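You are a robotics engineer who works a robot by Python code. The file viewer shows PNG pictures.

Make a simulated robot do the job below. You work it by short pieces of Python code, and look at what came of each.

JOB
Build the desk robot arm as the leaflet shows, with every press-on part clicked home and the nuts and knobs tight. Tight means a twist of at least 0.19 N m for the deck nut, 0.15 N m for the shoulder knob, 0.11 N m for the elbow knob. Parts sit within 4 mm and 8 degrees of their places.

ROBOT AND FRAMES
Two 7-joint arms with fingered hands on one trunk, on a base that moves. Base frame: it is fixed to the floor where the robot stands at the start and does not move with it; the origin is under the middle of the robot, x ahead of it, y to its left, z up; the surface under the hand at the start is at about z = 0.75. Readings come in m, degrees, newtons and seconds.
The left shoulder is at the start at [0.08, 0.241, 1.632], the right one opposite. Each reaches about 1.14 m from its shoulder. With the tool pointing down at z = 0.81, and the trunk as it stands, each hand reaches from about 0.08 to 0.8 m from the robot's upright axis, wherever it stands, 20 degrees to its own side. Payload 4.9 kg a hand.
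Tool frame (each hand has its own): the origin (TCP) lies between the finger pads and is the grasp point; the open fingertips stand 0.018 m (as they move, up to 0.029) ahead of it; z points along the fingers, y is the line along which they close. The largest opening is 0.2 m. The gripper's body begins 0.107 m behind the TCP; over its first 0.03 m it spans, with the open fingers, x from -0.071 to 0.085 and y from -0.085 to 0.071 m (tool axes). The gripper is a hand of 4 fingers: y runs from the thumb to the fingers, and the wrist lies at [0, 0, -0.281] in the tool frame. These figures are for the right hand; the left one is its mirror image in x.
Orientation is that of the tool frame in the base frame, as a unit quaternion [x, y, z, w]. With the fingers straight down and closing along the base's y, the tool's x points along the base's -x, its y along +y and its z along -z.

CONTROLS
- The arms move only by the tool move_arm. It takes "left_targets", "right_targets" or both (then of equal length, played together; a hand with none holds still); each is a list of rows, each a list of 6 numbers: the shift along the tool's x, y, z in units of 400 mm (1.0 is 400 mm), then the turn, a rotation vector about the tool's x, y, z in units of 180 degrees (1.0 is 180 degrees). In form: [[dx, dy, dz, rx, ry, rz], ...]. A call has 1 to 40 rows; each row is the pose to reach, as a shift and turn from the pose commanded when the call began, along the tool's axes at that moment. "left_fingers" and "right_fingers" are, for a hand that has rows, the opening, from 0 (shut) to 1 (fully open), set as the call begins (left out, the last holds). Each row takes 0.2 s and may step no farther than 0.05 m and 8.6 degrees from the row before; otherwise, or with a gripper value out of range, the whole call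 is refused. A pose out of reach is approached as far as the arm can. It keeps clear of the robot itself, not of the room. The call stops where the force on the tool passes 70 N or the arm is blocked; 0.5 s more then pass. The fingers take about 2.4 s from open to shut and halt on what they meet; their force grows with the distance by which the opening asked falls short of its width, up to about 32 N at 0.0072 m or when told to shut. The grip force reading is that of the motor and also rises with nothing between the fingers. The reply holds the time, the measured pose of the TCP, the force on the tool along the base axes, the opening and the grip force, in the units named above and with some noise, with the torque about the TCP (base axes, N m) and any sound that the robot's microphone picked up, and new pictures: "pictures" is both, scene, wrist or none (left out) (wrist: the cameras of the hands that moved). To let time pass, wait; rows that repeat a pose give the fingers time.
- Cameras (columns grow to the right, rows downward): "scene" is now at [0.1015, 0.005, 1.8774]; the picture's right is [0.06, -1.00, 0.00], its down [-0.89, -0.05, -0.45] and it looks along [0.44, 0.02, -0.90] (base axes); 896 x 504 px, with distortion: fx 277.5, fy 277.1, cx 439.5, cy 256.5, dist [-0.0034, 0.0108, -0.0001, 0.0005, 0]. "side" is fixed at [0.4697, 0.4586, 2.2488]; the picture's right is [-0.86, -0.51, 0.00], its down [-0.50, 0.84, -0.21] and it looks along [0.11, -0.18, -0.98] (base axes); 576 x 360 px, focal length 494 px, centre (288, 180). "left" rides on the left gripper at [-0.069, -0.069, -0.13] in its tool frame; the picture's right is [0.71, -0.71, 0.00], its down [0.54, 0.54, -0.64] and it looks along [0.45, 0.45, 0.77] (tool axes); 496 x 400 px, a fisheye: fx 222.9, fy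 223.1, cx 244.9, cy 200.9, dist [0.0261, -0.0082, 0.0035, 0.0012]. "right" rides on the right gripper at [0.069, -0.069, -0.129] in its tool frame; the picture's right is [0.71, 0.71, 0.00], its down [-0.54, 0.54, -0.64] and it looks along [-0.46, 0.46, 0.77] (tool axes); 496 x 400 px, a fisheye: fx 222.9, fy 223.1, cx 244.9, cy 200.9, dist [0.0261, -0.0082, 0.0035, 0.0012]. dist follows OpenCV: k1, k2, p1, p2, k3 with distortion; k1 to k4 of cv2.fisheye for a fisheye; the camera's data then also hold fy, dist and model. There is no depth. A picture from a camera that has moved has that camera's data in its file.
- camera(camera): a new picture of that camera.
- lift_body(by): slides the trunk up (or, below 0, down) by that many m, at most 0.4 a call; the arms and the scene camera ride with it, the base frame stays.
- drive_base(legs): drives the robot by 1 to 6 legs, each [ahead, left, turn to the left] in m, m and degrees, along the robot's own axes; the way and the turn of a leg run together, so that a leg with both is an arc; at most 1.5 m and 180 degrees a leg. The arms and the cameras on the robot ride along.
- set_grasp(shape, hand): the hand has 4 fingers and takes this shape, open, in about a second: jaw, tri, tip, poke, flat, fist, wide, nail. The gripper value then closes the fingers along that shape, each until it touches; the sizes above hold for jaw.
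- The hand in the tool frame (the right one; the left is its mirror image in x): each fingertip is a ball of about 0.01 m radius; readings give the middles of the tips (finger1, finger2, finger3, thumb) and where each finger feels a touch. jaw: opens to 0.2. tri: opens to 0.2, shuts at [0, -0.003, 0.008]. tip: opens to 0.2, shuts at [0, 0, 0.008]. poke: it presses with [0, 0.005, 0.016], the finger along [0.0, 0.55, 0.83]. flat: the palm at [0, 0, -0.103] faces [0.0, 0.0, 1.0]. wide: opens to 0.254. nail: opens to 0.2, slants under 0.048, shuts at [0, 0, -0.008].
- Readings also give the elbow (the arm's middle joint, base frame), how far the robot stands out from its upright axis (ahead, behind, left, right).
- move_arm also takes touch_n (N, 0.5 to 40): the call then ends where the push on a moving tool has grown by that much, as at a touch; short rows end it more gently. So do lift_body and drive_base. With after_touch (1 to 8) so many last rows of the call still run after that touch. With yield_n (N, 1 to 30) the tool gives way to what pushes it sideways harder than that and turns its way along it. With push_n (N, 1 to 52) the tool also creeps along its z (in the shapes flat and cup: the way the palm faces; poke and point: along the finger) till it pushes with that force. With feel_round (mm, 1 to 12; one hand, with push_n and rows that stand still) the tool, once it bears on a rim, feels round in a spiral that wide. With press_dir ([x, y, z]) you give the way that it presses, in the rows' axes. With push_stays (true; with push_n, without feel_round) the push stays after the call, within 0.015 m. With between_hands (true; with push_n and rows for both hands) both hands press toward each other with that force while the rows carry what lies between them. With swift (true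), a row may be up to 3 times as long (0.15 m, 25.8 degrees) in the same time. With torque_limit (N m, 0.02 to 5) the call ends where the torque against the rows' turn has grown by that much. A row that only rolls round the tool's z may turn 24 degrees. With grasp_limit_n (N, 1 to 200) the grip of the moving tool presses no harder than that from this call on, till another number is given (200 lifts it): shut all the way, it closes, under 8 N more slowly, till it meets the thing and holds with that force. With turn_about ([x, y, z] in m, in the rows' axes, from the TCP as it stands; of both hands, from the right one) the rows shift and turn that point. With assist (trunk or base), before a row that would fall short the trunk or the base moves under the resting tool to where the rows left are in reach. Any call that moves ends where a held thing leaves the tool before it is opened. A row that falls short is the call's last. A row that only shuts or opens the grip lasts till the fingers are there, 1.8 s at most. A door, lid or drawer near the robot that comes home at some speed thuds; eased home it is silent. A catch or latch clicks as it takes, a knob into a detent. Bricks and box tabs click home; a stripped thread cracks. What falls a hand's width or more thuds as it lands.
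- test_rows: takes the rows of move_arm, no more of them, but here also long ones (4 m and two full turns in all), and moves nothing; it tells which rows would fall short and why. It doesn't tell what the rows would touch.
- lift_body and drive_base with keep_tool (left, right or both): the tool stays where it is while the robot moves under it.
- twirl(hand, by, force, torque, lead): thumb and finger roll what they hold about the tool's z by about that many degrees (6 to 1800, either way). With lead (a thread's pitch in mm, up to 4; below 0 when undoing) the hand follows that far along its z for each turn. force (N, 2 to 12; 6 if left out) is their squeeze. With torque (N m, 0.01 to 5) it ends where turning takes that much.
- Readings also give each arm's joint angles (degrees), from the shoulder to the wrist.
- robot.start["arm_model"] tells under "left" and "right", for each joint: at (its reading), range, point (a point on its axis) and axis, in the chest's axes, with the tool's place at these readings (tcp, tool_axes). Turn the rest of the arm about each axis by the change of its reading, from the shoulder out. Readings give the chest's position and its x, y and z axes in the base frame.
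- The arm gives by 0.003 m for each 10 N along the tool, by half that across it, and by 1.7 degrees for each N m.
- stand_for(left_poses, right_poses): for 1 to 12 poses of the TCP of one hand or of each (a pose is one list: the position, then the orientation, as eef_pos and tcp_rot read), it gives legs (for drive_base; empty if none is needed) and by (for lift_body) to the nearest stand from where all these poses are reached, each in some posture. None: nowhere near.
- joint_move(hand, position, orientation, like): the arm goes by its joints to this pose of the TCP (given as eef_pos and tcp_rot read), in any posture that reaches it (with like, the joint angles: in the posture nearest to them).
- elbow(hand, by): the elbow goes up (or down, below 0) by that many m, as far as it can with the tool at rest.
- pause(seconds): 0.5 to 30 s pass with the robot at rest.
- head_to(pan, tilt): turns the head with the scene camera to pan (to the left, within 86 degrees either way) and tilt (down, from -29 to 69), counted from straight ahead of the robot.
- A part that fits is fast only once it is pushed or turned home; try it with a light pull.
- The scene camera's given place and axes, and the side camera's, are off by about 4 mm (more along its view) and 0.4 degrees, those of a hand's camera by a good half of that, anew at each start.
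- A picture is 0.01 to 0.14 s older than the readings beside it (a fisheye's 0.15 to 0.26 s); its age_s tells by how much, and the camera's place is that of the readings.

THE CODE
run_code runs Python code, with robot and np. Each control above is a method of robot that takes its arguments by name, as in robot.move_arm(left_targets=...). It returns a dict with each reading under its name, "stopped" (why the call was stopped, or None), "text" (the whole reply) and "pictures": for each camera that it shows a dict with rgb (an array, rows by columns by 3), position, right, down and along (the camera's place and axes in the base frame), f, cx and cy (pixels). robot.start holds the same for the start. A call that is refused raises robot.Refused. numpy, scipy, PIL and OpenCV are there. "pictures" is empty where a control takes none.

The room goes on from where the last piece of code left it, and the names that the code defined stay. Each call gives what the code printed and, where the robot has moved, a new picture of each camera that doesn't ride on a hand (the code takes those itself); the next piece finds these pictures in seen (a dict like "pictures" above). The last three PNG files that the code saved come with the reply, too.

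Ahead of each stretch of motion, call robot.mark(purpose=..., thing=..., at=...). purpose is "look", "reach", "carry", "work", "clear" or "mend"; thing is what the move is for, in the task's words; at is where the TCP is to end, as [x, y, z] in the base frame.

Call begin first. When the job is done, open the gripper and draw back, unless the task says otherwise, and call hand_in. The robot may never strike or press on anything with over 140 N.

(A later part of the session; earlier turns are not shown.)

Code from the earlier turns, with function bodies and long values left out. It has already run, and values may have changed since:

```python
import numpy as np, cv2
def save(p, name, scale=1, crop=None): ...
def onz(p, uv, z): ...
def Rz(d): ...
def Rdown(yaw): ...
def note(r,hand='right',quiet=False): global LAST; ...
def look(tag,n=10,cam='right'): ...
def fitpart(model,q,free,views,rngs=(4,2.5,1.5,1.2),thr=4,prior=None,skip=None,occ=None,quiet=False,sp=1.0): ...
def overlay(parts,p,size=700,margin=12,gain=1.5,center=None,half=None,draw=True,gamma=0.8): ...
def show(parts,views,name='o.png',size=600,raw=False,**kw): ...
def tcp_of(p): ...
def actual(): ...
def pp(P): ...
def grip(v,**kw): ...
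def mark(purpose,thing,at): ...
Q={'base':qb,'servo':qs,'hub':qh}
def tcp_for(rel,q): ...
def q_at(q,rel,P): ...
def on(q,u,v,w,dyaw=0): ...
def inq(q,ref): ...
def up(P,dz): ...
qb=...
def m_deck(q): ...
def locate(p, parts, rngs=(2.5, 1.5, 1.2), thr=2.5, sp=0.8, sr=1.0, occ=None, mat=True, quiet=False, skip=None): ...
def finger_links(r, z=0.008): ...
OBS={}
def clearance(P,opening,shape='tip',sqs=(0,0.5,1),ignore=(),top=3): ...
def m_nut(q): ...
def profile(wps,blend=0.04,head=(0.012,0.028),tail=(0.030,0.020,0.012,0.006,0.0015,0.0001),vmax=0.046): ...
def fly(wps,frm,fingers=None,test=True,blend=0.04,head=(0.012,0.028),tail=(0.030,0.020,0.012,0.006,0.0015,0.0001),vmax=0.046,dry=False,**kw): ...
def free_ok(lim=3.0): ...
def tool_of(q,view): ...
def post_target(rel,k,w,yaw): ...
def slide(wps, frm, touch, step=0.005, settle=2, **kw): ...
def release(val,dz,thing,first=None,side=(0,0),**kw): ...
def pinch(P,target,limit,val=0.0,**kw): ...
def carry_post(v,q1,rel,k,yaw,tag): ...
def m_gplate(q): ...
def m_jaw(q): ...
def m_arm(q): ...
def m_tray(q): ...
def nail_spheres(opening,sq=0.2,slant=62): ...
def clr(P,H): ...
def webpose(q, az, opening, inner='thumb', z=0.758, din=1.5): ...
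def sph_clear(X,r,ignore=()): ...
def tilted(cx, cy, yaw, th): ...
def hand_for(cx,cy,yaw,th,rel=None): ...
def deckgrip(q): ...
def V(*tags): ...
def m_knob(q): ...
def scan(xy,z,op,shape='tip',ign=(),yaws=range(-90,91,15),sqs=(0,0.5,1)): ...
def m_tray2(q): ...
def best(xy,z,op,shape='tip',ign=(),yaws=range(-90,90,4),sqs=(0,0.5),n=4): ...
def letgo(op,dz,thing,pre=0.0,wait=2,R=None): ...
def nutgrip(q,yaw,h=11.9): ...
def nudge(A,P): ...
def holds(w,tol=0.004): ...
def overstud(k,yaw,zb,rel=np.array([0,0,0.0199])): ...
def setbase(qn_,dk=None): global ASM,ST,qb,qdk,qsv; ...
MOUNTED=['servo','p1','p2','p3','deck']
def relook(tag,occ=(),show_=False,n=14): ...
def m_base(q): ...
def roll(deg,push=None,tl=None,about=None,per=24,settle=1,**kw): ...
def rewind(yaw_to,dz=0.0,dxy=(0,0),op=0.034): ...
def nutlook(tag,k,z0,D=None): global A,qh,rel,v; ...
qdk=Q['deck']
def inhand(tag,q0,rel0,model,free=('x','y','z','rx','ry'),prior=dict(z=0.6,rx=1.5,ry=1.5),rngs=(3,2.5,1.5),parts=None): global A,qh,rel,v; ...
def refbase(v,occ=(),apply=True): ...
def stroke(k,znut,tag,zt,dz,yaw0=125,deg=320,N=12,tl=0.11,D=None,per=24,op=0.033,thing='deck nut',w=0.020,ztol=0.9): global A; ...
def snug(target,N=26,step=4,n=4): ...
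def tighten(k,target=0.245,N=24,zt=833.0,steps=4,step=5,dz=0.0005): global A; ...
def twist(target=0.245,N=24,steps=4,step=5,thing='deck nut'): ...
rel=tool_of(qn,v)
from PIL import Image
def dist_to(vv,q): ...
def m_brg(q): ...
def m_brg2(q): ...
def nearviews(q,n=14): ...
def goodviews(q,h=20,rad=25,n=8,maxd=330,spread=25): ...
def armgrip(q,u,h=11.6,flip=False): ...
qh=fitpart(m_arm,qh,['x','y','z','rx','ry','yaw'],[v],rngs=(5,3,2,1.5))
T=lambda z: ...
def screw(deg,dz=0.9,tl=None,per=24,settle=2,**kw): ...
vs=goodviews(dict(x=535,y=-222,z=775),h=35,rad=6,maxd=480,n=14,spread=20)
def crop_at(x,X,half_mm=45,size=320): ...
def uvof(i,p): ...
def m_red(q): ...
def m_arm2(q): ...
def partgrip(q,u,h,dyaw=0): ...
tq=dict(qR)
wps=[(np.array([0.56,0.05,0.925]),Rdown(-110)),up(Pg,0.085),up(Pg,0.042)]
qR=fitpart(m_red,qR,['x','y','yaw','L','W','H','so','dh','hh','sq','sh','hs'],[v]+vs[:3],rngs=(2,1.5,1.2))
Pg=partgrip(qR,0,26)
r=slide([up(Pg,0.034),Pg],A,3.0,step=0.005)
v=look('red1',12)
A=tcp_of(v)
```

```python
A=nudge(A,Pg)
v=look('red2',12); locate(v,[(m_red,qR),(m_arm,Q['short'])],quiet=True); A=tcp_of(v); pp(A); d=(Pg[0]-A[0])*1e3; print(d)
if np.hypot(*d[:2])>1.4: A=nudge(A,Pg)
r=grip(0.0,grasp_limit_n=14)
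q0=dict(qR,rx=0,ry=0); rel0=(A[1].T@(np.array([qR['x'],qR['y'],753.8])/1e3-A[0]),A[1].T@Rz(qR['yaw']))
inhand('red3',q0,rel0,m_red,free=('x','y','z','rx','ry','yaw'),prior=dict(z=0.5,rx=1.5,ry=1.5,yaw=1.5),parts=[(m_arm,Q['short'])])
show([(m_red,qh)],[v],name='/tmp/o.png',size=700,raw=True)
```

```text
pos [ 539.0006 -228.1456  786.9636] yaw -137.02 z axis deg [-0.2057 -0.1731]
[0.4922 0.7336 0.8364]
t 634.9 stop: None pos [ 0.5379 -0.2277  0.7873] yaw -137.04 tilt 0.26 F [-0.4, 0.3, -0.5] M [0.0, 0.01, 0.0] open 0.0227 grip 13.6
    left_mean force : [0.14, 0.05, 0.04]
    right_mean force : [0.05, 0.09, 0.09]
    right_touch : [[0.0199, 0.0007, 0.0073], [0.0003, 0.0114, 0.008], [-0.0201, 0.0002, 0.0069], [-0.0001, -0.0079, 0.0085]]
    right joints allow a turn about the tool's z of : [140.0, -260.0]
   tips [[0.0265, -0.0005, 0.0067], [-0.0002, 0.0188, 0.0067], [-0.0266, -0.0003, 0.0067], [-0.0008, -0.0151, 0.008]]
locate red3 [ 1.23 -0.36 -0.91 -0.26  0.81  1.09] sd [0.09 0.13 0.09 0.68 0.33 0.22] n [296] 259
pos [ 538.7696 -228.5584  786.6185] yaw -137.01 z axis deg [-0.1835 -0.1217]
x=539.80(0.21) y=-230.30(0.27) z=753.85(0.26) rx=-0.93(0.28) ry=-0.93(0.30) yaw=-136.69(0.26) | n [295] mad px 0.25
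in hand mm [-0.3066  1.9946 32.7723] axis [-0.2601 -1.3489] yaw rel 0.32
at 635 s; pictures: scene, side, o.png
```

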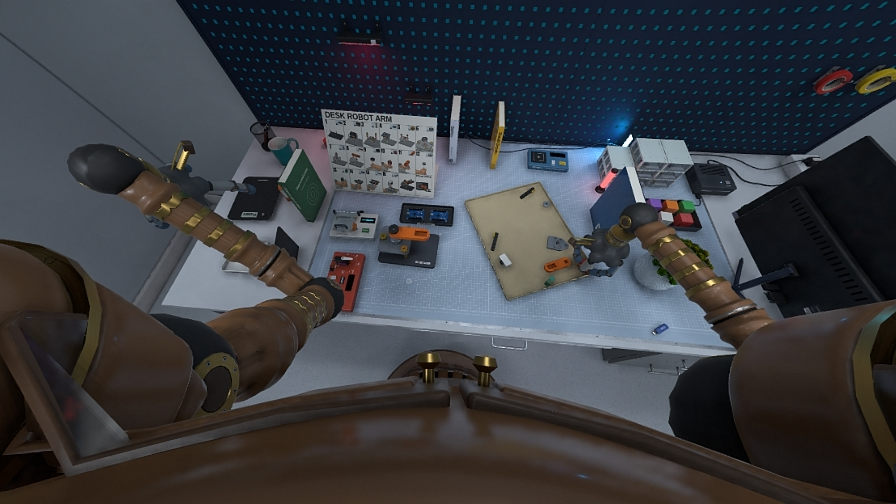

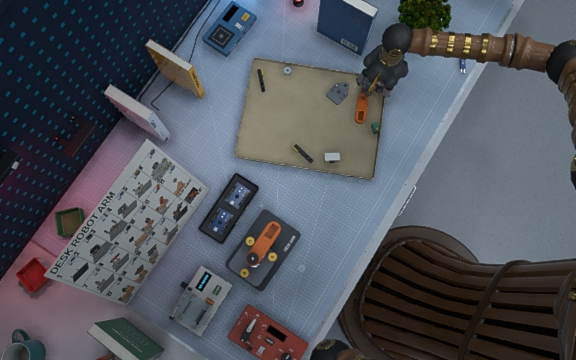

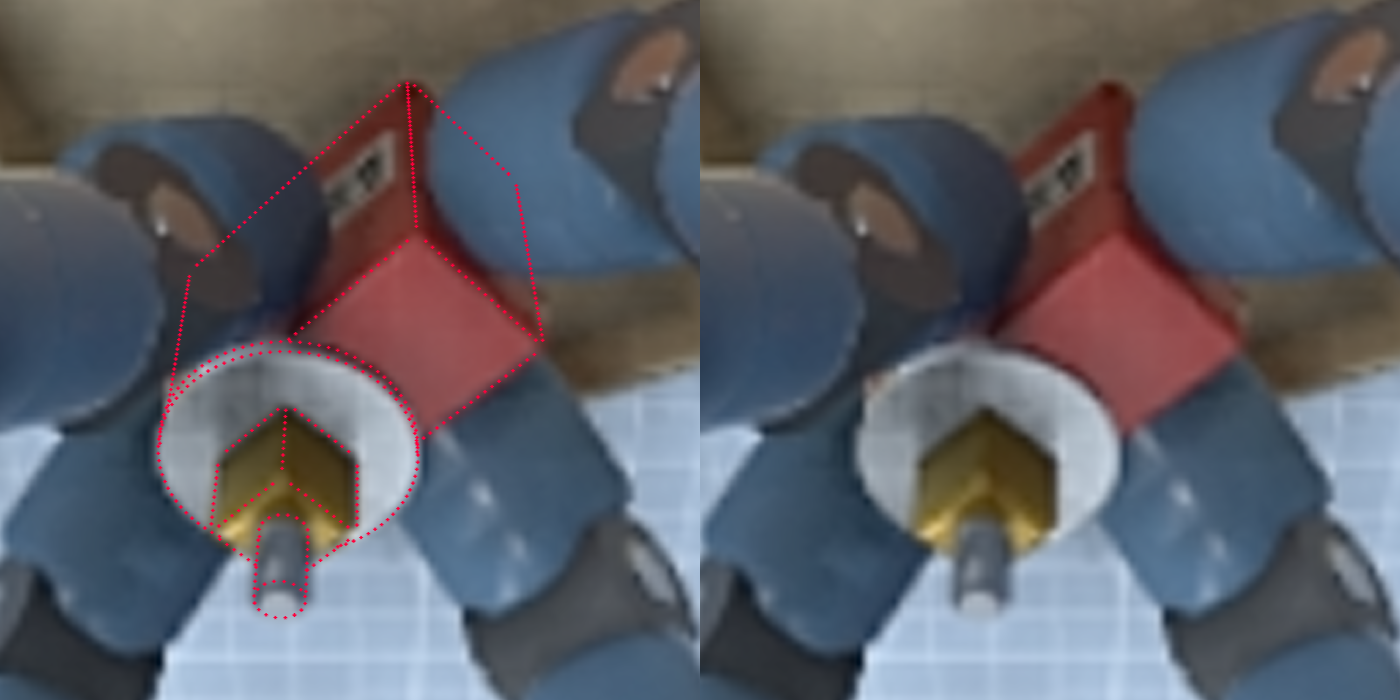

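```python
rel0=rel; q0=dict(qh)
tq=dict(qR,rx=0,ry=0); tq.update(on(Q['long'],91.17,0,15.84-13)); zseat=tq['z']; print(tq)
Pp=tcp_for(rel0,dict(tq,z=878)); pp(Pp)
mark('carry','red servo',up(Pp,-0.0185)[0])
A=actual()
r=fly([up(A,0.06),(np.array([0.555,-0.02,0.925]),Rdown(-115)),up(Pp,0.024),Pp],A,head=(0.004,0.012,0.025),blend=0.02)
ASM=[(m_base,qb),(m_deck,qdk)]+[(m_knob,Q[k]) for k in ('n1','n2','n3','knobS')]+[(m_arm,Q['long'])]
inhand('red4',q0,rel0,m_red,free=('x','y','z','rx','ry','yaw'),prior=dict(z=0.5,rx=1.5,ry=1.5,yaw=1.5),parts=ASM)
print(inq(qh,tq))
show([(m_red,qh),(m_arm,Q['long'])],[v],name='/tmp/o.png',size=800,raw=True)
```

```text
{'x': np.float64(580.1925284111227), 'y': np.float64(351.14038459310234), 'z': np.float64(859.5400000000001), 'yaw': -93.18, 'L': 38.178455620789464, 'W': 19.20304166257921, 'H': 35.50412022647685, 'so': 9.088940059492794, 'dh': 27.948030857665177, 'g': 0.5, 'hh': 2.2499760505969886, 'sq': 10.525379778645508, 'sh': 12.056208582913202, 'ds': 5, 'hs': 9.596179746163475, 'rx': 0, 'ry': 0}
pos [579.0001 351.6695 910.8084] yaw -93.49 z axis deg [-1.3623 -0.1775]
t 640.3 stop: None pos [0.5792 0.3515 0.9109] yaw -93.65 tilt 1.31 F [-0.8, -0.1, -0.3] M [0.02, 0.0, -0.01] open 0.0228 grip 13.7
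    right_touch : [[0.0195, -0.0003, 0.0075], [-0.0001, 0.0122, 0.0075], [-0.0201, -0.0002, 0.0079], [0.0, -0.0074, 0.0076]]
    right joints allow a turn about the tool's z of : [110.0, -260.0]
locate red4 [ 2.04  0.8  -0.62  1.41 -0.2  -1.24] sd [0.09 0.1  0.07 0.39 0.21 0.18] n [554, 504, 148, 147, 16, 186, 310] 587
pos [579.9074 352.257  910.9079] yaw -93.59 z axis deg [-1.2121 -0.0593]
x=580.03(0.15) y=352.08(0.23) z=880.13(0.31) rx=-1.53(0.33) ry=0.29(0.17) yaw=-93.14(0.26) | n [268] mad px 0.25
in hand mm [-0.0931  0.7771 30.7731] axis [ 1.4141 -1.0081] yaw rel 0.45
[-0.9325 -0.2187 20.5855  0.0448]
at 640 s; pictures: scene, side, o.png
```

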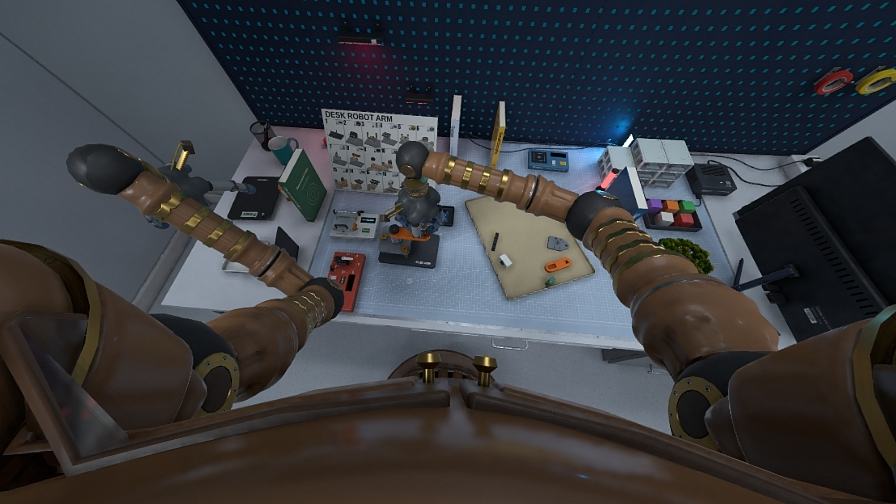

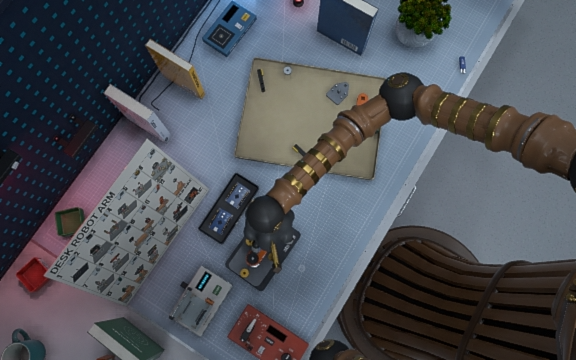

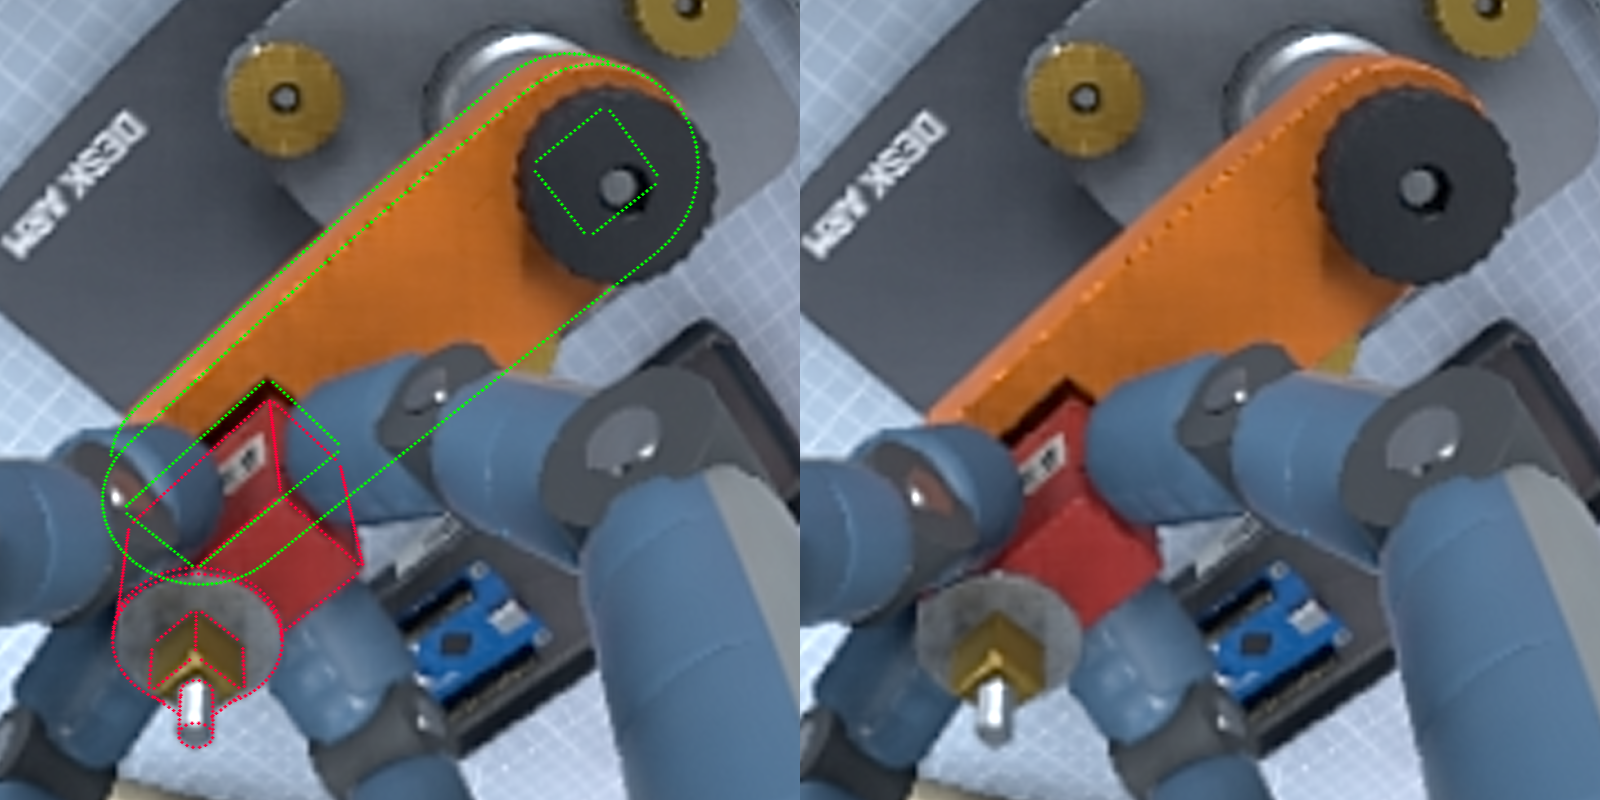

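```python
qf=fitpart(m_red,q_at(q0,rel0,A),['x','y','rx','ry','yaw'],[v],rngs=(2.5,1.5,1.2),prior=dict(rx=0.7,ry=0.7,yaw=1)); relf=tool_of(qf,v); print(inq(qf,tq))
print(inq(q_at(q0,rel0,A),tq))
```

```text
x=580.78(0.11) y=351.86(0.22) rx=-0.28(0.29) ry=0.63(0.17) yaw=-92.67(0.30) | n [269] mad px 0.30
in hand mm [-0.268   1.5816 32.7809] axis [ 0.1847 -0.5957] yaw rel 0.91
[-0.7475  0.5421 18.5617  0.5084]
[-0.7059  0.9549 18.5617 -0.0972]
at 640 s; pictures: none, as the robot has not moved
```

```python
relx=(np.array([-0.00028,0.0017,0.0328]),relf[1])
T=lambda z: tcp_for(relx,dict(tq,z=z))
r=slide([T(875.5),T(857.5)],A,4.0,step=0.004)
inhand('red5',q0,relx,m_red,free=('x','y','z','rx','ry','yaw'),prior=dict(z=0.3,rx=1,ry=1,yaw=1.5),parts=ASM)
print(inq(qh,tq))
```

```text
t 641.8 stop: stopped in row 5 (right hand): the force on the tool changed by as much as was asked; the commanded pose now lies on the row's line, as far along as the tool got pos [0.5772 0.3515 0.905 ] yaw -94.05 tilt 0.83 F [1.5, -0.1, -0.2] M [-0.03, -0.07, 0.0] open 0.0232 grip 14.0
    right_touch : [[0.0199, -0.0006, 0.0073], [-0.0006, 0.0115, 0.0073], [-0.0196, -0.0007, 0.0074], [0.0005, -0.0076, 0.0073]]
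    right joints allow a turn about the tool's z of : [110.0, -260.0]
    stopped in row 5 (right hand) : the force on the tool changed by as much as was asked; the commanded pose now lies on the row's line, as far along as the tool got
locate red5 [ 1.67 -0.72  0.4   1.09 -0.55 -0.84] sd [0.09 0.1  0.07 0.38 0.21 0.18] n [525, 501, 151, 146, 11, 190, 273] 583
pos [578.6257 351.4798 903.7823] yaw -94.08 z axis deg [-0.8037 -0.0607]
x=578.31(0.17) y=352.11(0.20) z=873.32(0.32) rx=-0.69(0.26) ry=0.60(0.19) yaw=-93.55(0.24) | n [273] mad px 0.28
in hand mm [ 0.665   0.0684 30.4606] axis [ 0.615 -0.244] yaw rel 0.53
[-0.86   -1.9293 13.7824 -0.371 ]
at 642 s; pictures: scene, side
```

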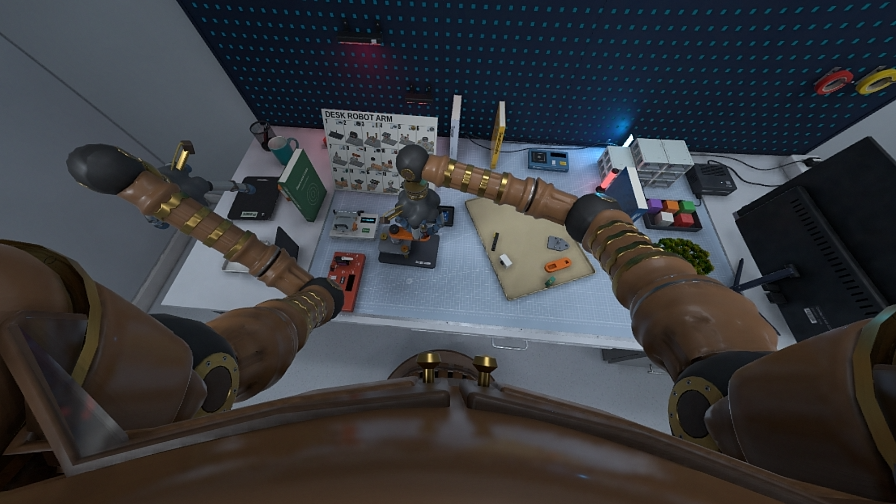

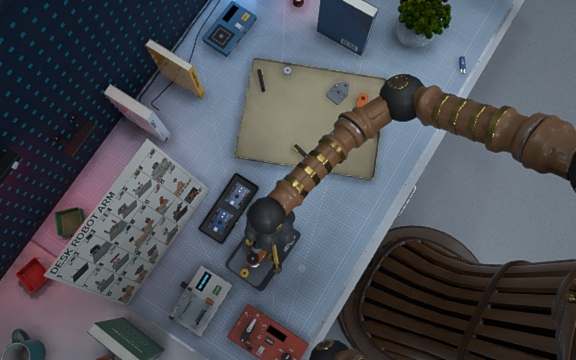

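```python
c=on(tq,-19.7,-9.7,13); X=np.array([c['x'],c['y'],c['z']])
ims=[crop_at(x,X,half_mm=26,size=700)[0] for x in V('red4','red5')]
Image.fromarray(np.hstack(ims)).save('/tmp/a.png')
qf=fitpart(m_red,dict(qh,z=872.3),['x','y','rx','ry','yaw'],[v],rngs=(2.5,1.5,1.2),prior=dict(rx=0.7,ry=0.7,yaw=1)); tool_of(qf,v); print(inq(qf,tq))
show([(m_red,qf),(m_arm,Q['long'])],[v],name='/tmp/o.png',size=900,center=X,half=30)
```

```text
x=578.58(0.12) y=351.72(0.16) rx=-0.45(0.22) ry=0.90(0.17) yaw=-93.75(0.24) | n [273] mad px 0.30
in hand mm [ 0.2976  0.3772 31.4795] axis [0.3951 0.0653] yaw rel 0.33
[-0.4858 -1.6405 12.76   -0.565 ]
at 642 s; pictures: a.png, o.png
```

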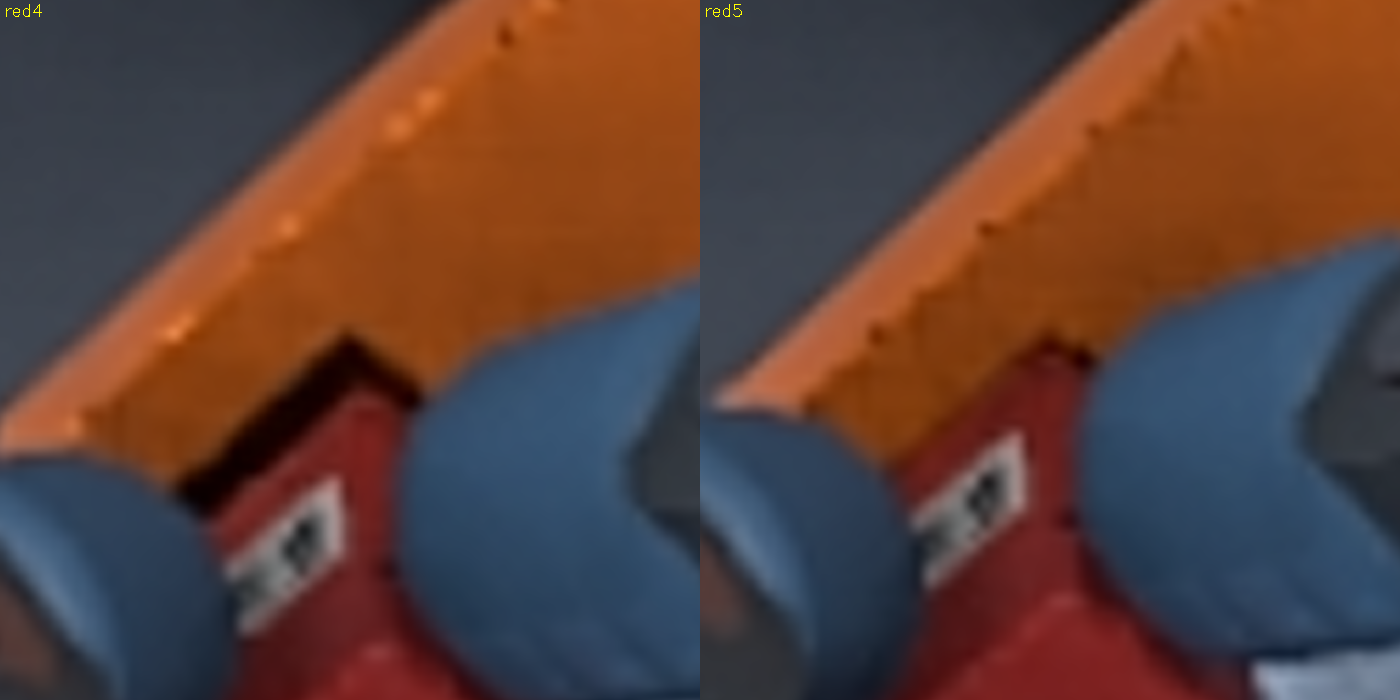

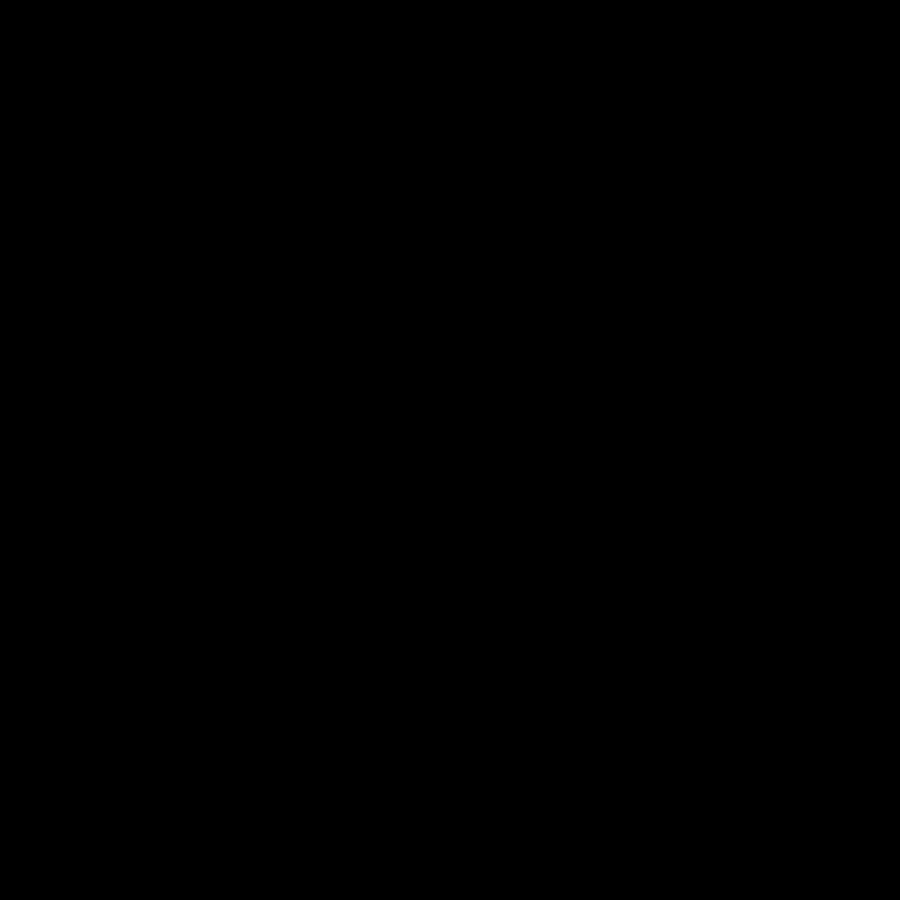

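```python
d=Rz(tq['yaw'])@np.array([0.0003,0.0015,0])
r=slide([(A[0]+d+[0,0,0.0006],A[1]),(A[0]+d+[0,0,-0.0145],A[1])],A,4.0,step=0.003)
relx=(np.array([0.0002,0.0008,0.0315]),relf[1])
inhand('red6',q0,relx,m_red,free=('x','y','z','rx','ry','yaw'),prior=dict(z=0.3,rx=1,ry=1,yaw=1.5),parts=ASM)
print(inq(qh,tq))
```

```text
t 643.2 stop: stopped in row 5 (right hand): the force on the tool changed by as much as was asked; the commanded pose now lies on the row's line, as far along as the tool got pos [0.5778 0.3514 0.903 ] yaw -93.97 tilt 0.73 F [-0.1, 1.1, -1.5] M [0.04, 0.01, 0.03] open 0.0232 grip 13.4
    right_touch : [[0.0205, 0.0004, 0.0078], [-0.0003, 0.0124, 0.0069], [-0.0202, -0.0002, 0.0067], [0.0007, -0.0081, 0.0069]]
    right joints allow a turn about the tool's z of : [120.0, -260.0]
    stopped in row 5 (right hand) : the force on the tool changed by as much as was asked; the commanded pose now lies on the row's line, as far along as the tool got
locate red6 [ 1.29 -0.46 -0.05  0.38  1.35  0.85] sd [0.09 0.1  0.07 0.4  0.21 0.19] n [519, 490, 150, 145, 12, 191, 276] 573
pos [579.6887 351.0195 902.7082] yaw -94.05 z axis deg [-0.8038 -0.0371]
x=579.22(0.15) y=351.56(0.21) z=871.82(0.31) rx=-0.55(0.25) ry=0.89(0.16) yaw=-93.18(0.24) | n [281] mad px 0.26
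in hand mm [ 0.5609 -0.0778 30.8894] axis [0.5133 0.0494] yaw rel 0.87
[-0.3693 -0.9972 12.282  -0.0034]
at 643 s; pictures: scene, side
```

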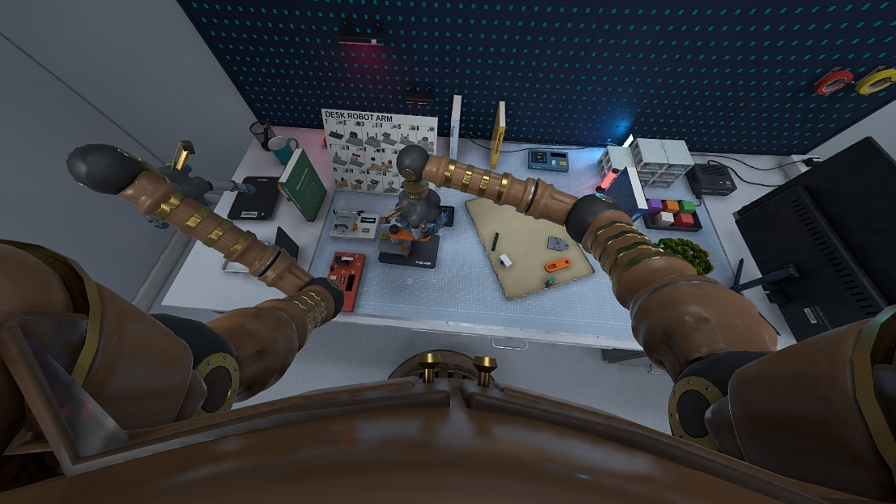

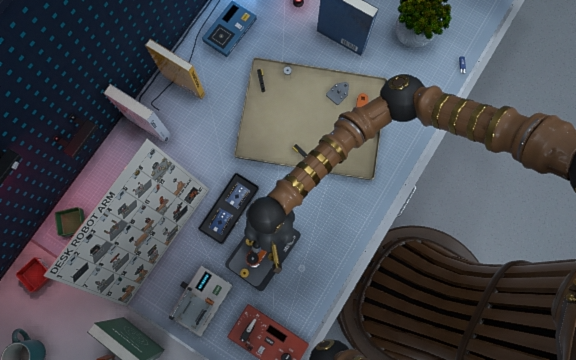

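```python
ims=[crop_at(x,X,half_mm=22,size=700)[0] for x in V('red5','red6')]
Image.fromarray(np.hstack(ims)).save('/tmp/a.png')
qq=fitpart(m_arm,Q['long'],['yaw','rx','ry'],[v],occ=[(m_knob,Q['knobS']),(m_red,qh)])
show([(m_red,qh),(m_arm,Q['long'])],[v],name='/tmp/o.png',size=1000,margin=2)
```

```text
yaw=-94.35(0.11) rx=-2.39(0.30) ry=1.85(0.13) | n [290] mad px 0.21
at 643 s; pictures: a.png, o.png
```

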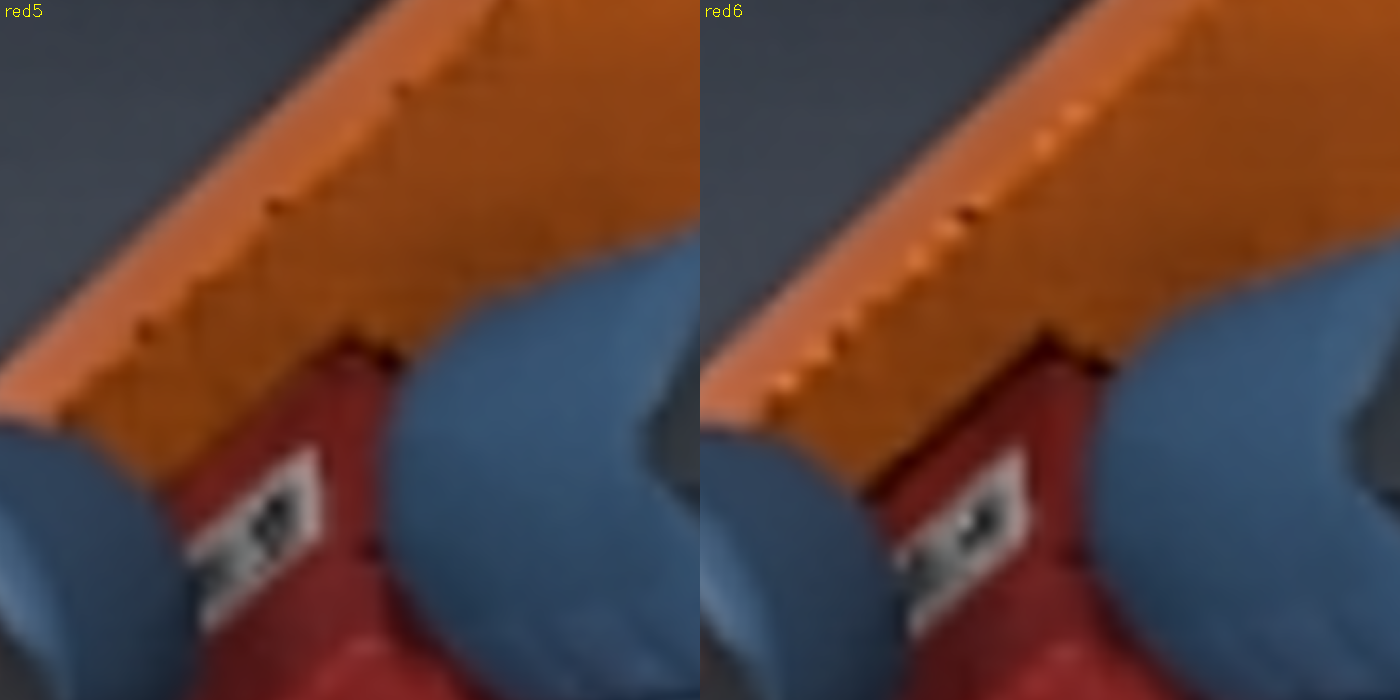

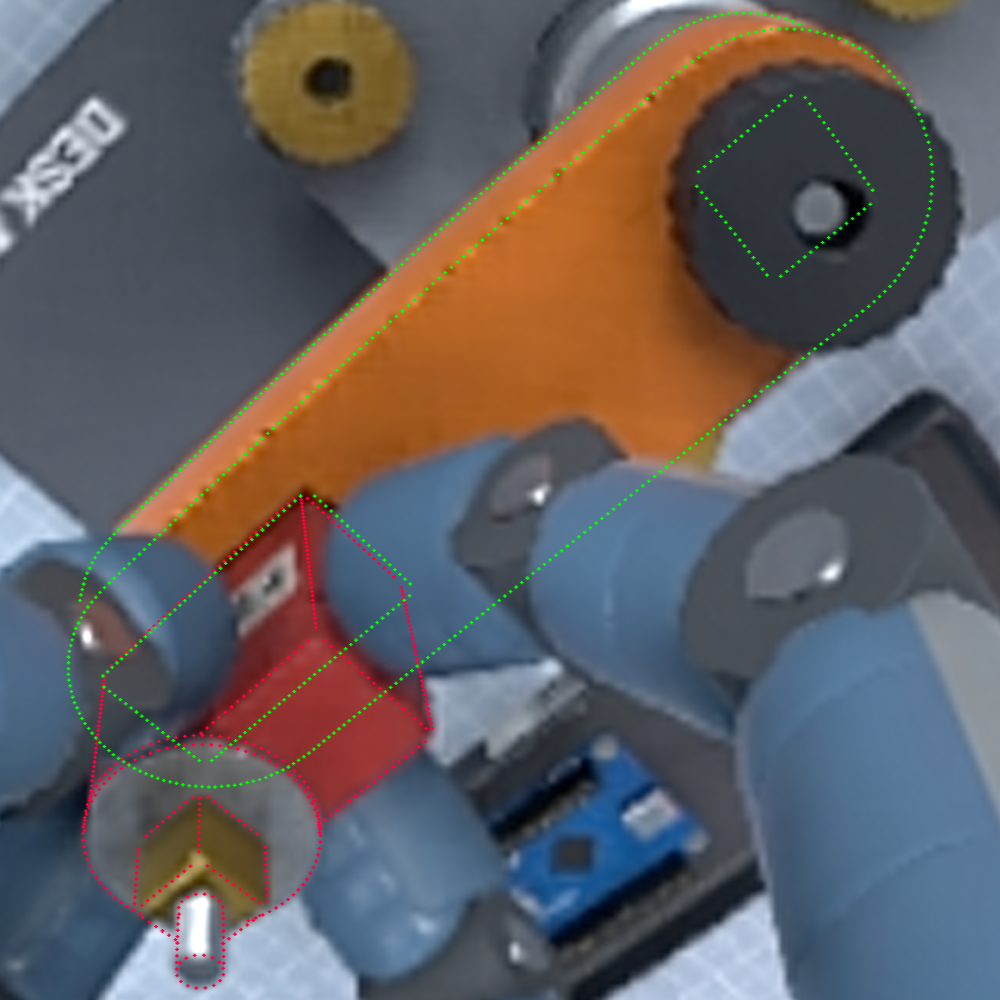

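```python
r=slide([(A[0]+[0,0,-0.0015],A[1]),(A[0]+[0,0,-0.0135],A[1])],A,5.0,step=0.003,settle=1)
inhand('red7',q0,relx,m_red,free=('x','y','z','rx','ry','yaw'),prior=dict(z=0.3,rx=1,ry=1,yaw=1.5),parts=ASM)
print(inq(qh,tq))
```

```text
t 645.1 stop: stopped in row 5 (right hand): the force on the tool changed by as much as was asked; the commanded pose now lies on the row's line, as far along as the tool got pos [0.5785 0.3501 0.8913] yaw -93.97 tilt 0.90 F [0.3, 0.5, 0.1] M [0.04, -0.02, 0.03] open 0.0232 grip 14.5
    right_touch : [[0.0196, 0.0005, 0.0081], [0.0003, 0.0117, 0.0069], [-0.0206, 0.0, 0.0078], [0.0, -0.0081, 0.0069]]
    right joints allow a turn about the tool's z of : [120.0, -260.0]
    stopped in row 5 (right hand) : the force on the tool changed by as much as was asked; the commanded pose now lies on the row's line, as far along as the tool got
locate red7 [ 2.   -0.23  0.69  0.74 -0.32  0.25] sd [0.08 0.09 0.07 0.37 0.21 0.18] n [503, 470, 152, 145, 4, 193, 260] 576
pos [579.1523 350.9976 891.1472] yaw -94.04 z axis deg [-0.7862 -0.0229]
x=579.51(0.20) y=350.52(0.26) z=859.92(0.25) rx=-1.53(0.33) ry=0.09(0.24) yaw=-93.43(0.26) | n [261] mad px 0.26
in hand mm [-0.4068  0.8196 31.2175] axis [ 1.4575 -0.8024] yaw rel 0.61
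[ 0.6556 -0.6444  0.3819 -0.2523]
at 645 s; pictures: scene, side
```

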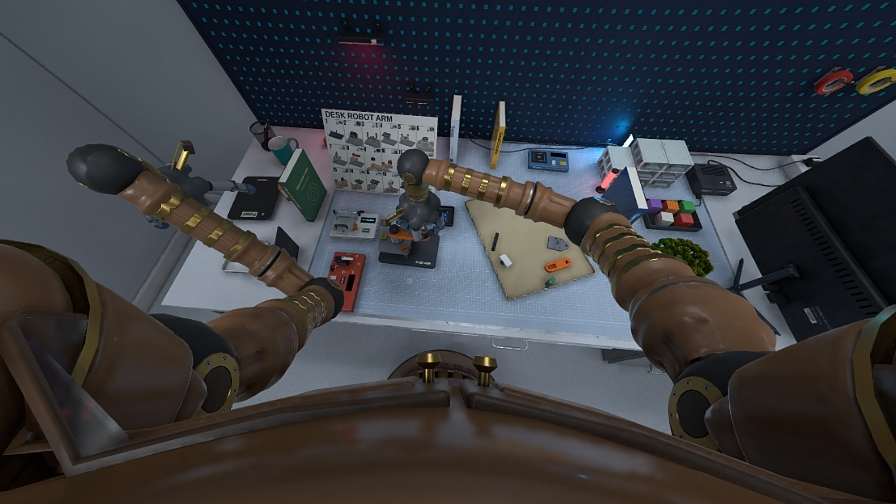

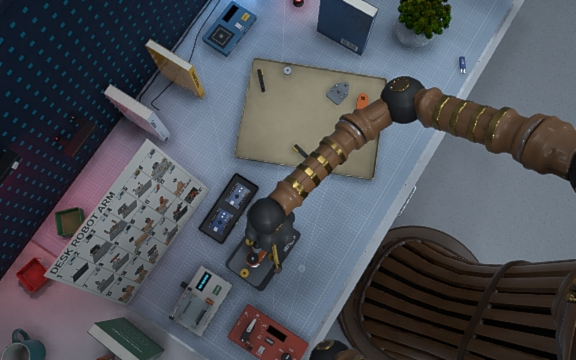

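```python
mark('work','red servo',A[0])
r=robot.move_arm(right_targets=[[0.]*6]*6,push_n=18,grasp_limit_n=22); note(r)
v=look('red8',14); locate(v,ASM,occ=[(m_red,qh)]); A=tcp_of(v); pp(A)
q=fitpart(m_red,dict(tq),['z'],[v],rngs=(3,2,1.5))
```

```text
t 646.5 stop: None pos [0.5799 0.3527 0.8909] yaw -94.21 tilt 0.81 F [-0.8, -0.5, 17.6] M [0.01, 0.03, 0.0] open 0.0232 grip 22.2
    left_mean force : [-0.1, 0.1, -0.28]
    right_mean force : [-0.9, -0.27, 14.29]
    right_touch : [[0.0205, 0.0003, 0.0071], [0.0003, 0.0119, 0.0072], [-0.0194, -0.0001, 0.0066], [-0.0004, -0.0082, 0.0068]]
    right joints allow a turn about the tool's z of : [120.0, -260.0]
    heard : snap
locate red8 [ 0.63 -1.3   0.91  1.63 -1.28 -0.44] sd [0.08 0.09 0.07 0.36 0.21 0.17] n [500, 468, 152, 145, 5, 193, 266] 584
pos [579.5053 351.2356 890.2629] yaw -94.05 z axis deg [-0.7249  0.0312]
z=859.12(0.06) | n [265] mad px 0.40
at 647 s; pictures: scene, side
```

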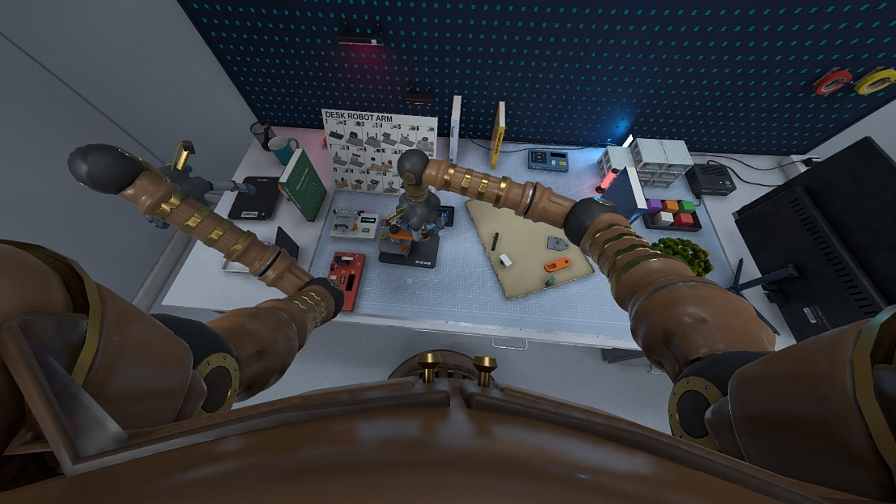

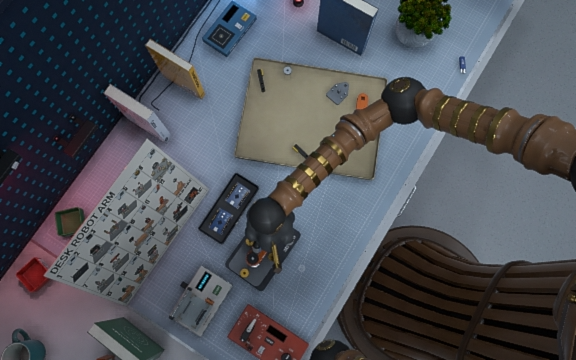

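```python
Q['red']=dict(tq,z=859.3); OBS['red']=(m_red,Q['red']); MOUNTED.append('red')
qA=fitpart(m_arm,dict(Q['short'],z=753.8),['x','y','yaw','L','r','H','sq','pu','pl','pw'],V('red0','red1','red3','nutA0','deck24','long0'),rngs=(2.5,1.5,1.2))
qq=fitpart(m_arm2,qA,['pd'],V('red0','red1','red3'),rngs=(4,2,1.5)); qA['pd']=qq['pd']
Q['short']=qA; OBS['short']=(m_arm,qA)
show([(m_arm2,qA)],V('red0','red1'),name='/tmp/o.png',size=600,raw=True)
for u in (22,26,30,34):
    P=armgrip(qA,u,flip=True); print(u,P[0].round(4),clearance(P,0.046,'tip',(0,0.5),('short',)),clearance(P,0.032,'tip',(0.8,1),('short',)))
```

```text
x=556.17(0.02) y=-167.30(0.04) yaw=111.82(0.03) L=65.38(0.12) r=17.14(0.01) H=12.68(0.06) sq=12.58(0.06) pu=57.36(0.06) pl=30.92(0.08) pw=16.95(0.04) | n [150, 230, 328, 314, 294] mad px 0.16
pd=0.00(0.26) | n [416, 393, 360] mad px 0.18
22 [ 0.548  -0.1469  0.7734] [('gplate', (15.2, 2)), ('tray', (15.5, 3)), ('bluebook', (23.4, 3))] [('tray', (-0.7, 3)), ('gplate', (18.6, 2)), ('green', (35.8, 4))]
26 [ 0.5465 -0.1432  0.7734] [('tray', (12.0, 3)), ('gplate', (17.1, 2)), ('bluebook', (26.1, 3))] [('tray', (-3.9, 3)), ('gplate', (20.4, 2)), ('green', (31.8, 4))]
30 [ 0.545  -0.1394  0.7734] [('tray', (8.7, 3)), ('gplate', (19.4, 2)), ('green', (27.4, 4))] [('tray', (-7.3, 3)), ('gplate', (22.5, 2)), ('green', (27.9, 4))]
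34 [ 0.5435 -0.1357  0.7734] [('tray', (5.7, 3)), ('gplate', (21.4, 2)), ('green', (23.4, 4))] [('tray', (-8.3, 3)), ('green', (24.0, 4)), ('gplate', (24.7, 2))]
at 647 s; pictures: o.png
```

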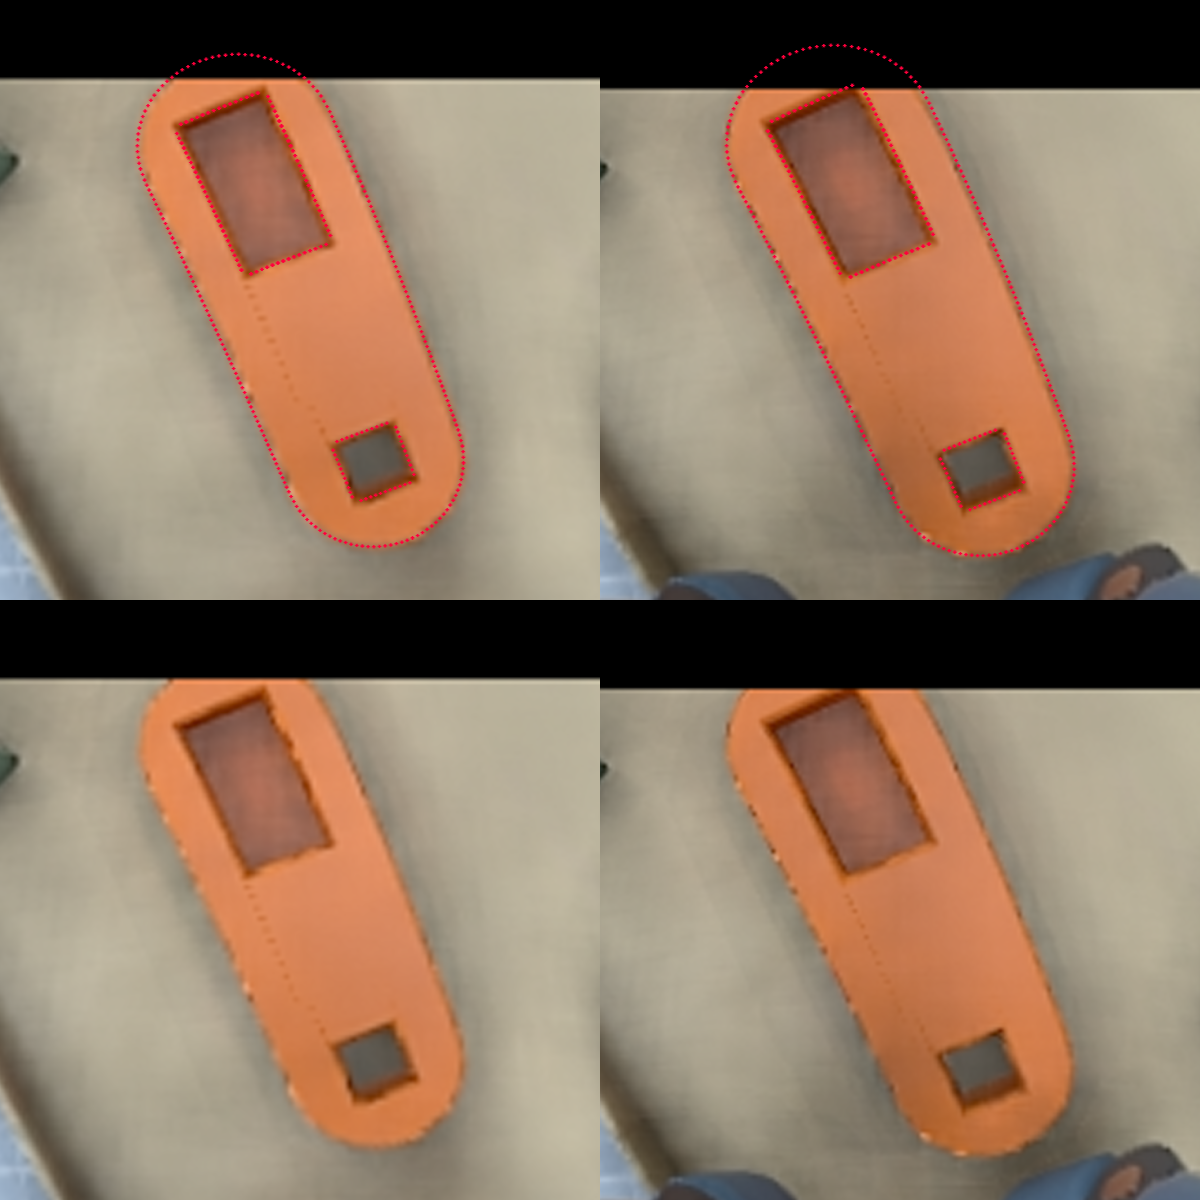

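```python
qA['pd']=10; OBS.pop('red'); OBS['red']=(m_red,Q['red'])
for u in (2,5,8,11,14,17,20):
    P=armgrip(qA,u,flip=True); print(u,P[0].round(4),clearance(P,0.046,'tip',(0,0.5),('short',)),clearance(P,0.032,'tip',(0.8,1),('short',),top=2))
import cv2
x=V('red0')[0]
im=overlay([OBS['bluebook']],x,size=900,margin=2); print(type(im))
Image.fromarray(np.asarray(im)).save('/tmp/a.png')
```

```text
2 [ 0.5554 -0.1654  0.7734] [('gplate', (5.6, 2)), ('bluebook', (10.1, 3)), ('tray', (16.8, 4))] [('gplate', (10.0, 2)), ('tray', (18.2, 3))]
5 [ 0.5543 -0.1627  0.7734] [('gplate', (7.1, 2)), ('bluebook', (12.1, 3)), ('tray', (16.7, 4))] [('gplate', (11.2, 2)), ('tray', (15.2, 3))]
8 [ 0.5532 -0.1599  0.7734] [('gplate', (8.5, 2)), ('bluebook', (14.1, 3)), ('tray', (16.7, 4))] [('tray', (12.3, 3)), ('gplate', (12.6, 2))]
11 [ 0.5521 -0.1571  0.7734] [('gplate', (10.0, 2)), ('bluebook', (16.1, 3)), ('tray', (16.7, 4))] [('tray', (9.4, 3)), ('gplate', (14.3, 2))]
14 [ 0.551  -0.1543  0.7734] [('gplate', (11.5, 2)), ('tray', (16.6, 4)), ('bluebook', (18.1, 3))] [('tray', (6.6, 3)), ('gplate', (16.1, 2))]
17 [ 0.5499 -0.1515  0.7734] [('gplate', (13.0, 2)), ('tray', (16.6, 4)), ('bluebook', (20.1, 3))] [('tray', (3.7, 3)), ('gplate', (16.9, 2))]
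20 [ 0.5487 -0.1487  0.7734] [('gplate', (14.3, 2)), ('tray', (16.6, 4)), ('bluebook', (22.1, 3))] [('tray', (1.0, 3)), ('gplate', (17.8, 2))]
<class 'numpy.ndarray'>
at 647 s; pictures: a.png
```

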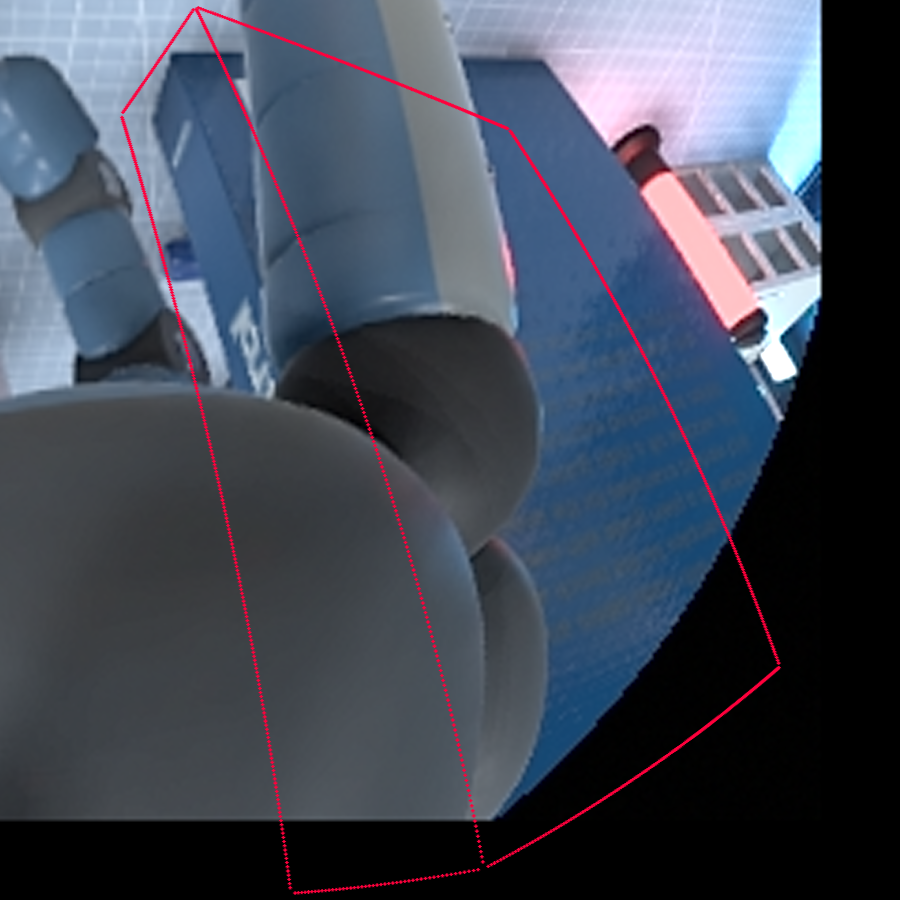

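```python
for p in ((807,489),(794,535),(1055,493)): print((onz(x,np.array(p)/2.5,0.75)*1e3).round(1))
Pg=armgrip(qA,5,h=11.2,flip=True); pp(Pg)
A=actual(); E=up(A,0.056)
wps=[(np.array([0.555,0.10,0.935]),Rdown(-78)),up(Pg,0.075),up(Pg,0.022)]
for P in profile([E]+wps,blend=0.04)[-8:]: print(P[0].round(3),clearance(P,0.046,'tip',(0,),top=2))
```

```text
[ 636.2 -301.6  750. ]
[ 635.8 -333.5  750. ]
[ 808.3 -305.3  750. ]
pos [ 554.31   -162.6568  773.    ] yaw -68.18 z axis deg [0. 0.]
[ 0.554 -0.104  0.867] [('bluebook', (42.4, 3)), ('green', (64.9, 4))]
[ 0.554 -0.145  0.853] [('bluebook', (19.4, 3)), ('green', (67.8, 4))]
[ 0.554 -0.162  0.832] [('bluebook', (12.5, 3)), ('gplate', (48.7, 2))]
[ 0.554 -0.163  0.813] [('bluebook', (12.1, 3)), ('short', (31.5, 2))]
[ 0.554 -0.163  0.802] [('bluebook', (12.1, 3)), ('short', (21.4, 2))]
[ 0.554 -0.163  0.796] [('bluebook', (12.1, 3)), ('short', (16.6, 2))]
[ 0.554 -0.163  0.795] [('bluebook', (12.1, 3)), ('short', (15.5, 2))]
[ 0.554 -0.163  0.795] [('bluebook', (12.1, 3)), ('short', (15.4, 2))]
at 647 s; pictures: none, as the robot has not moved
```

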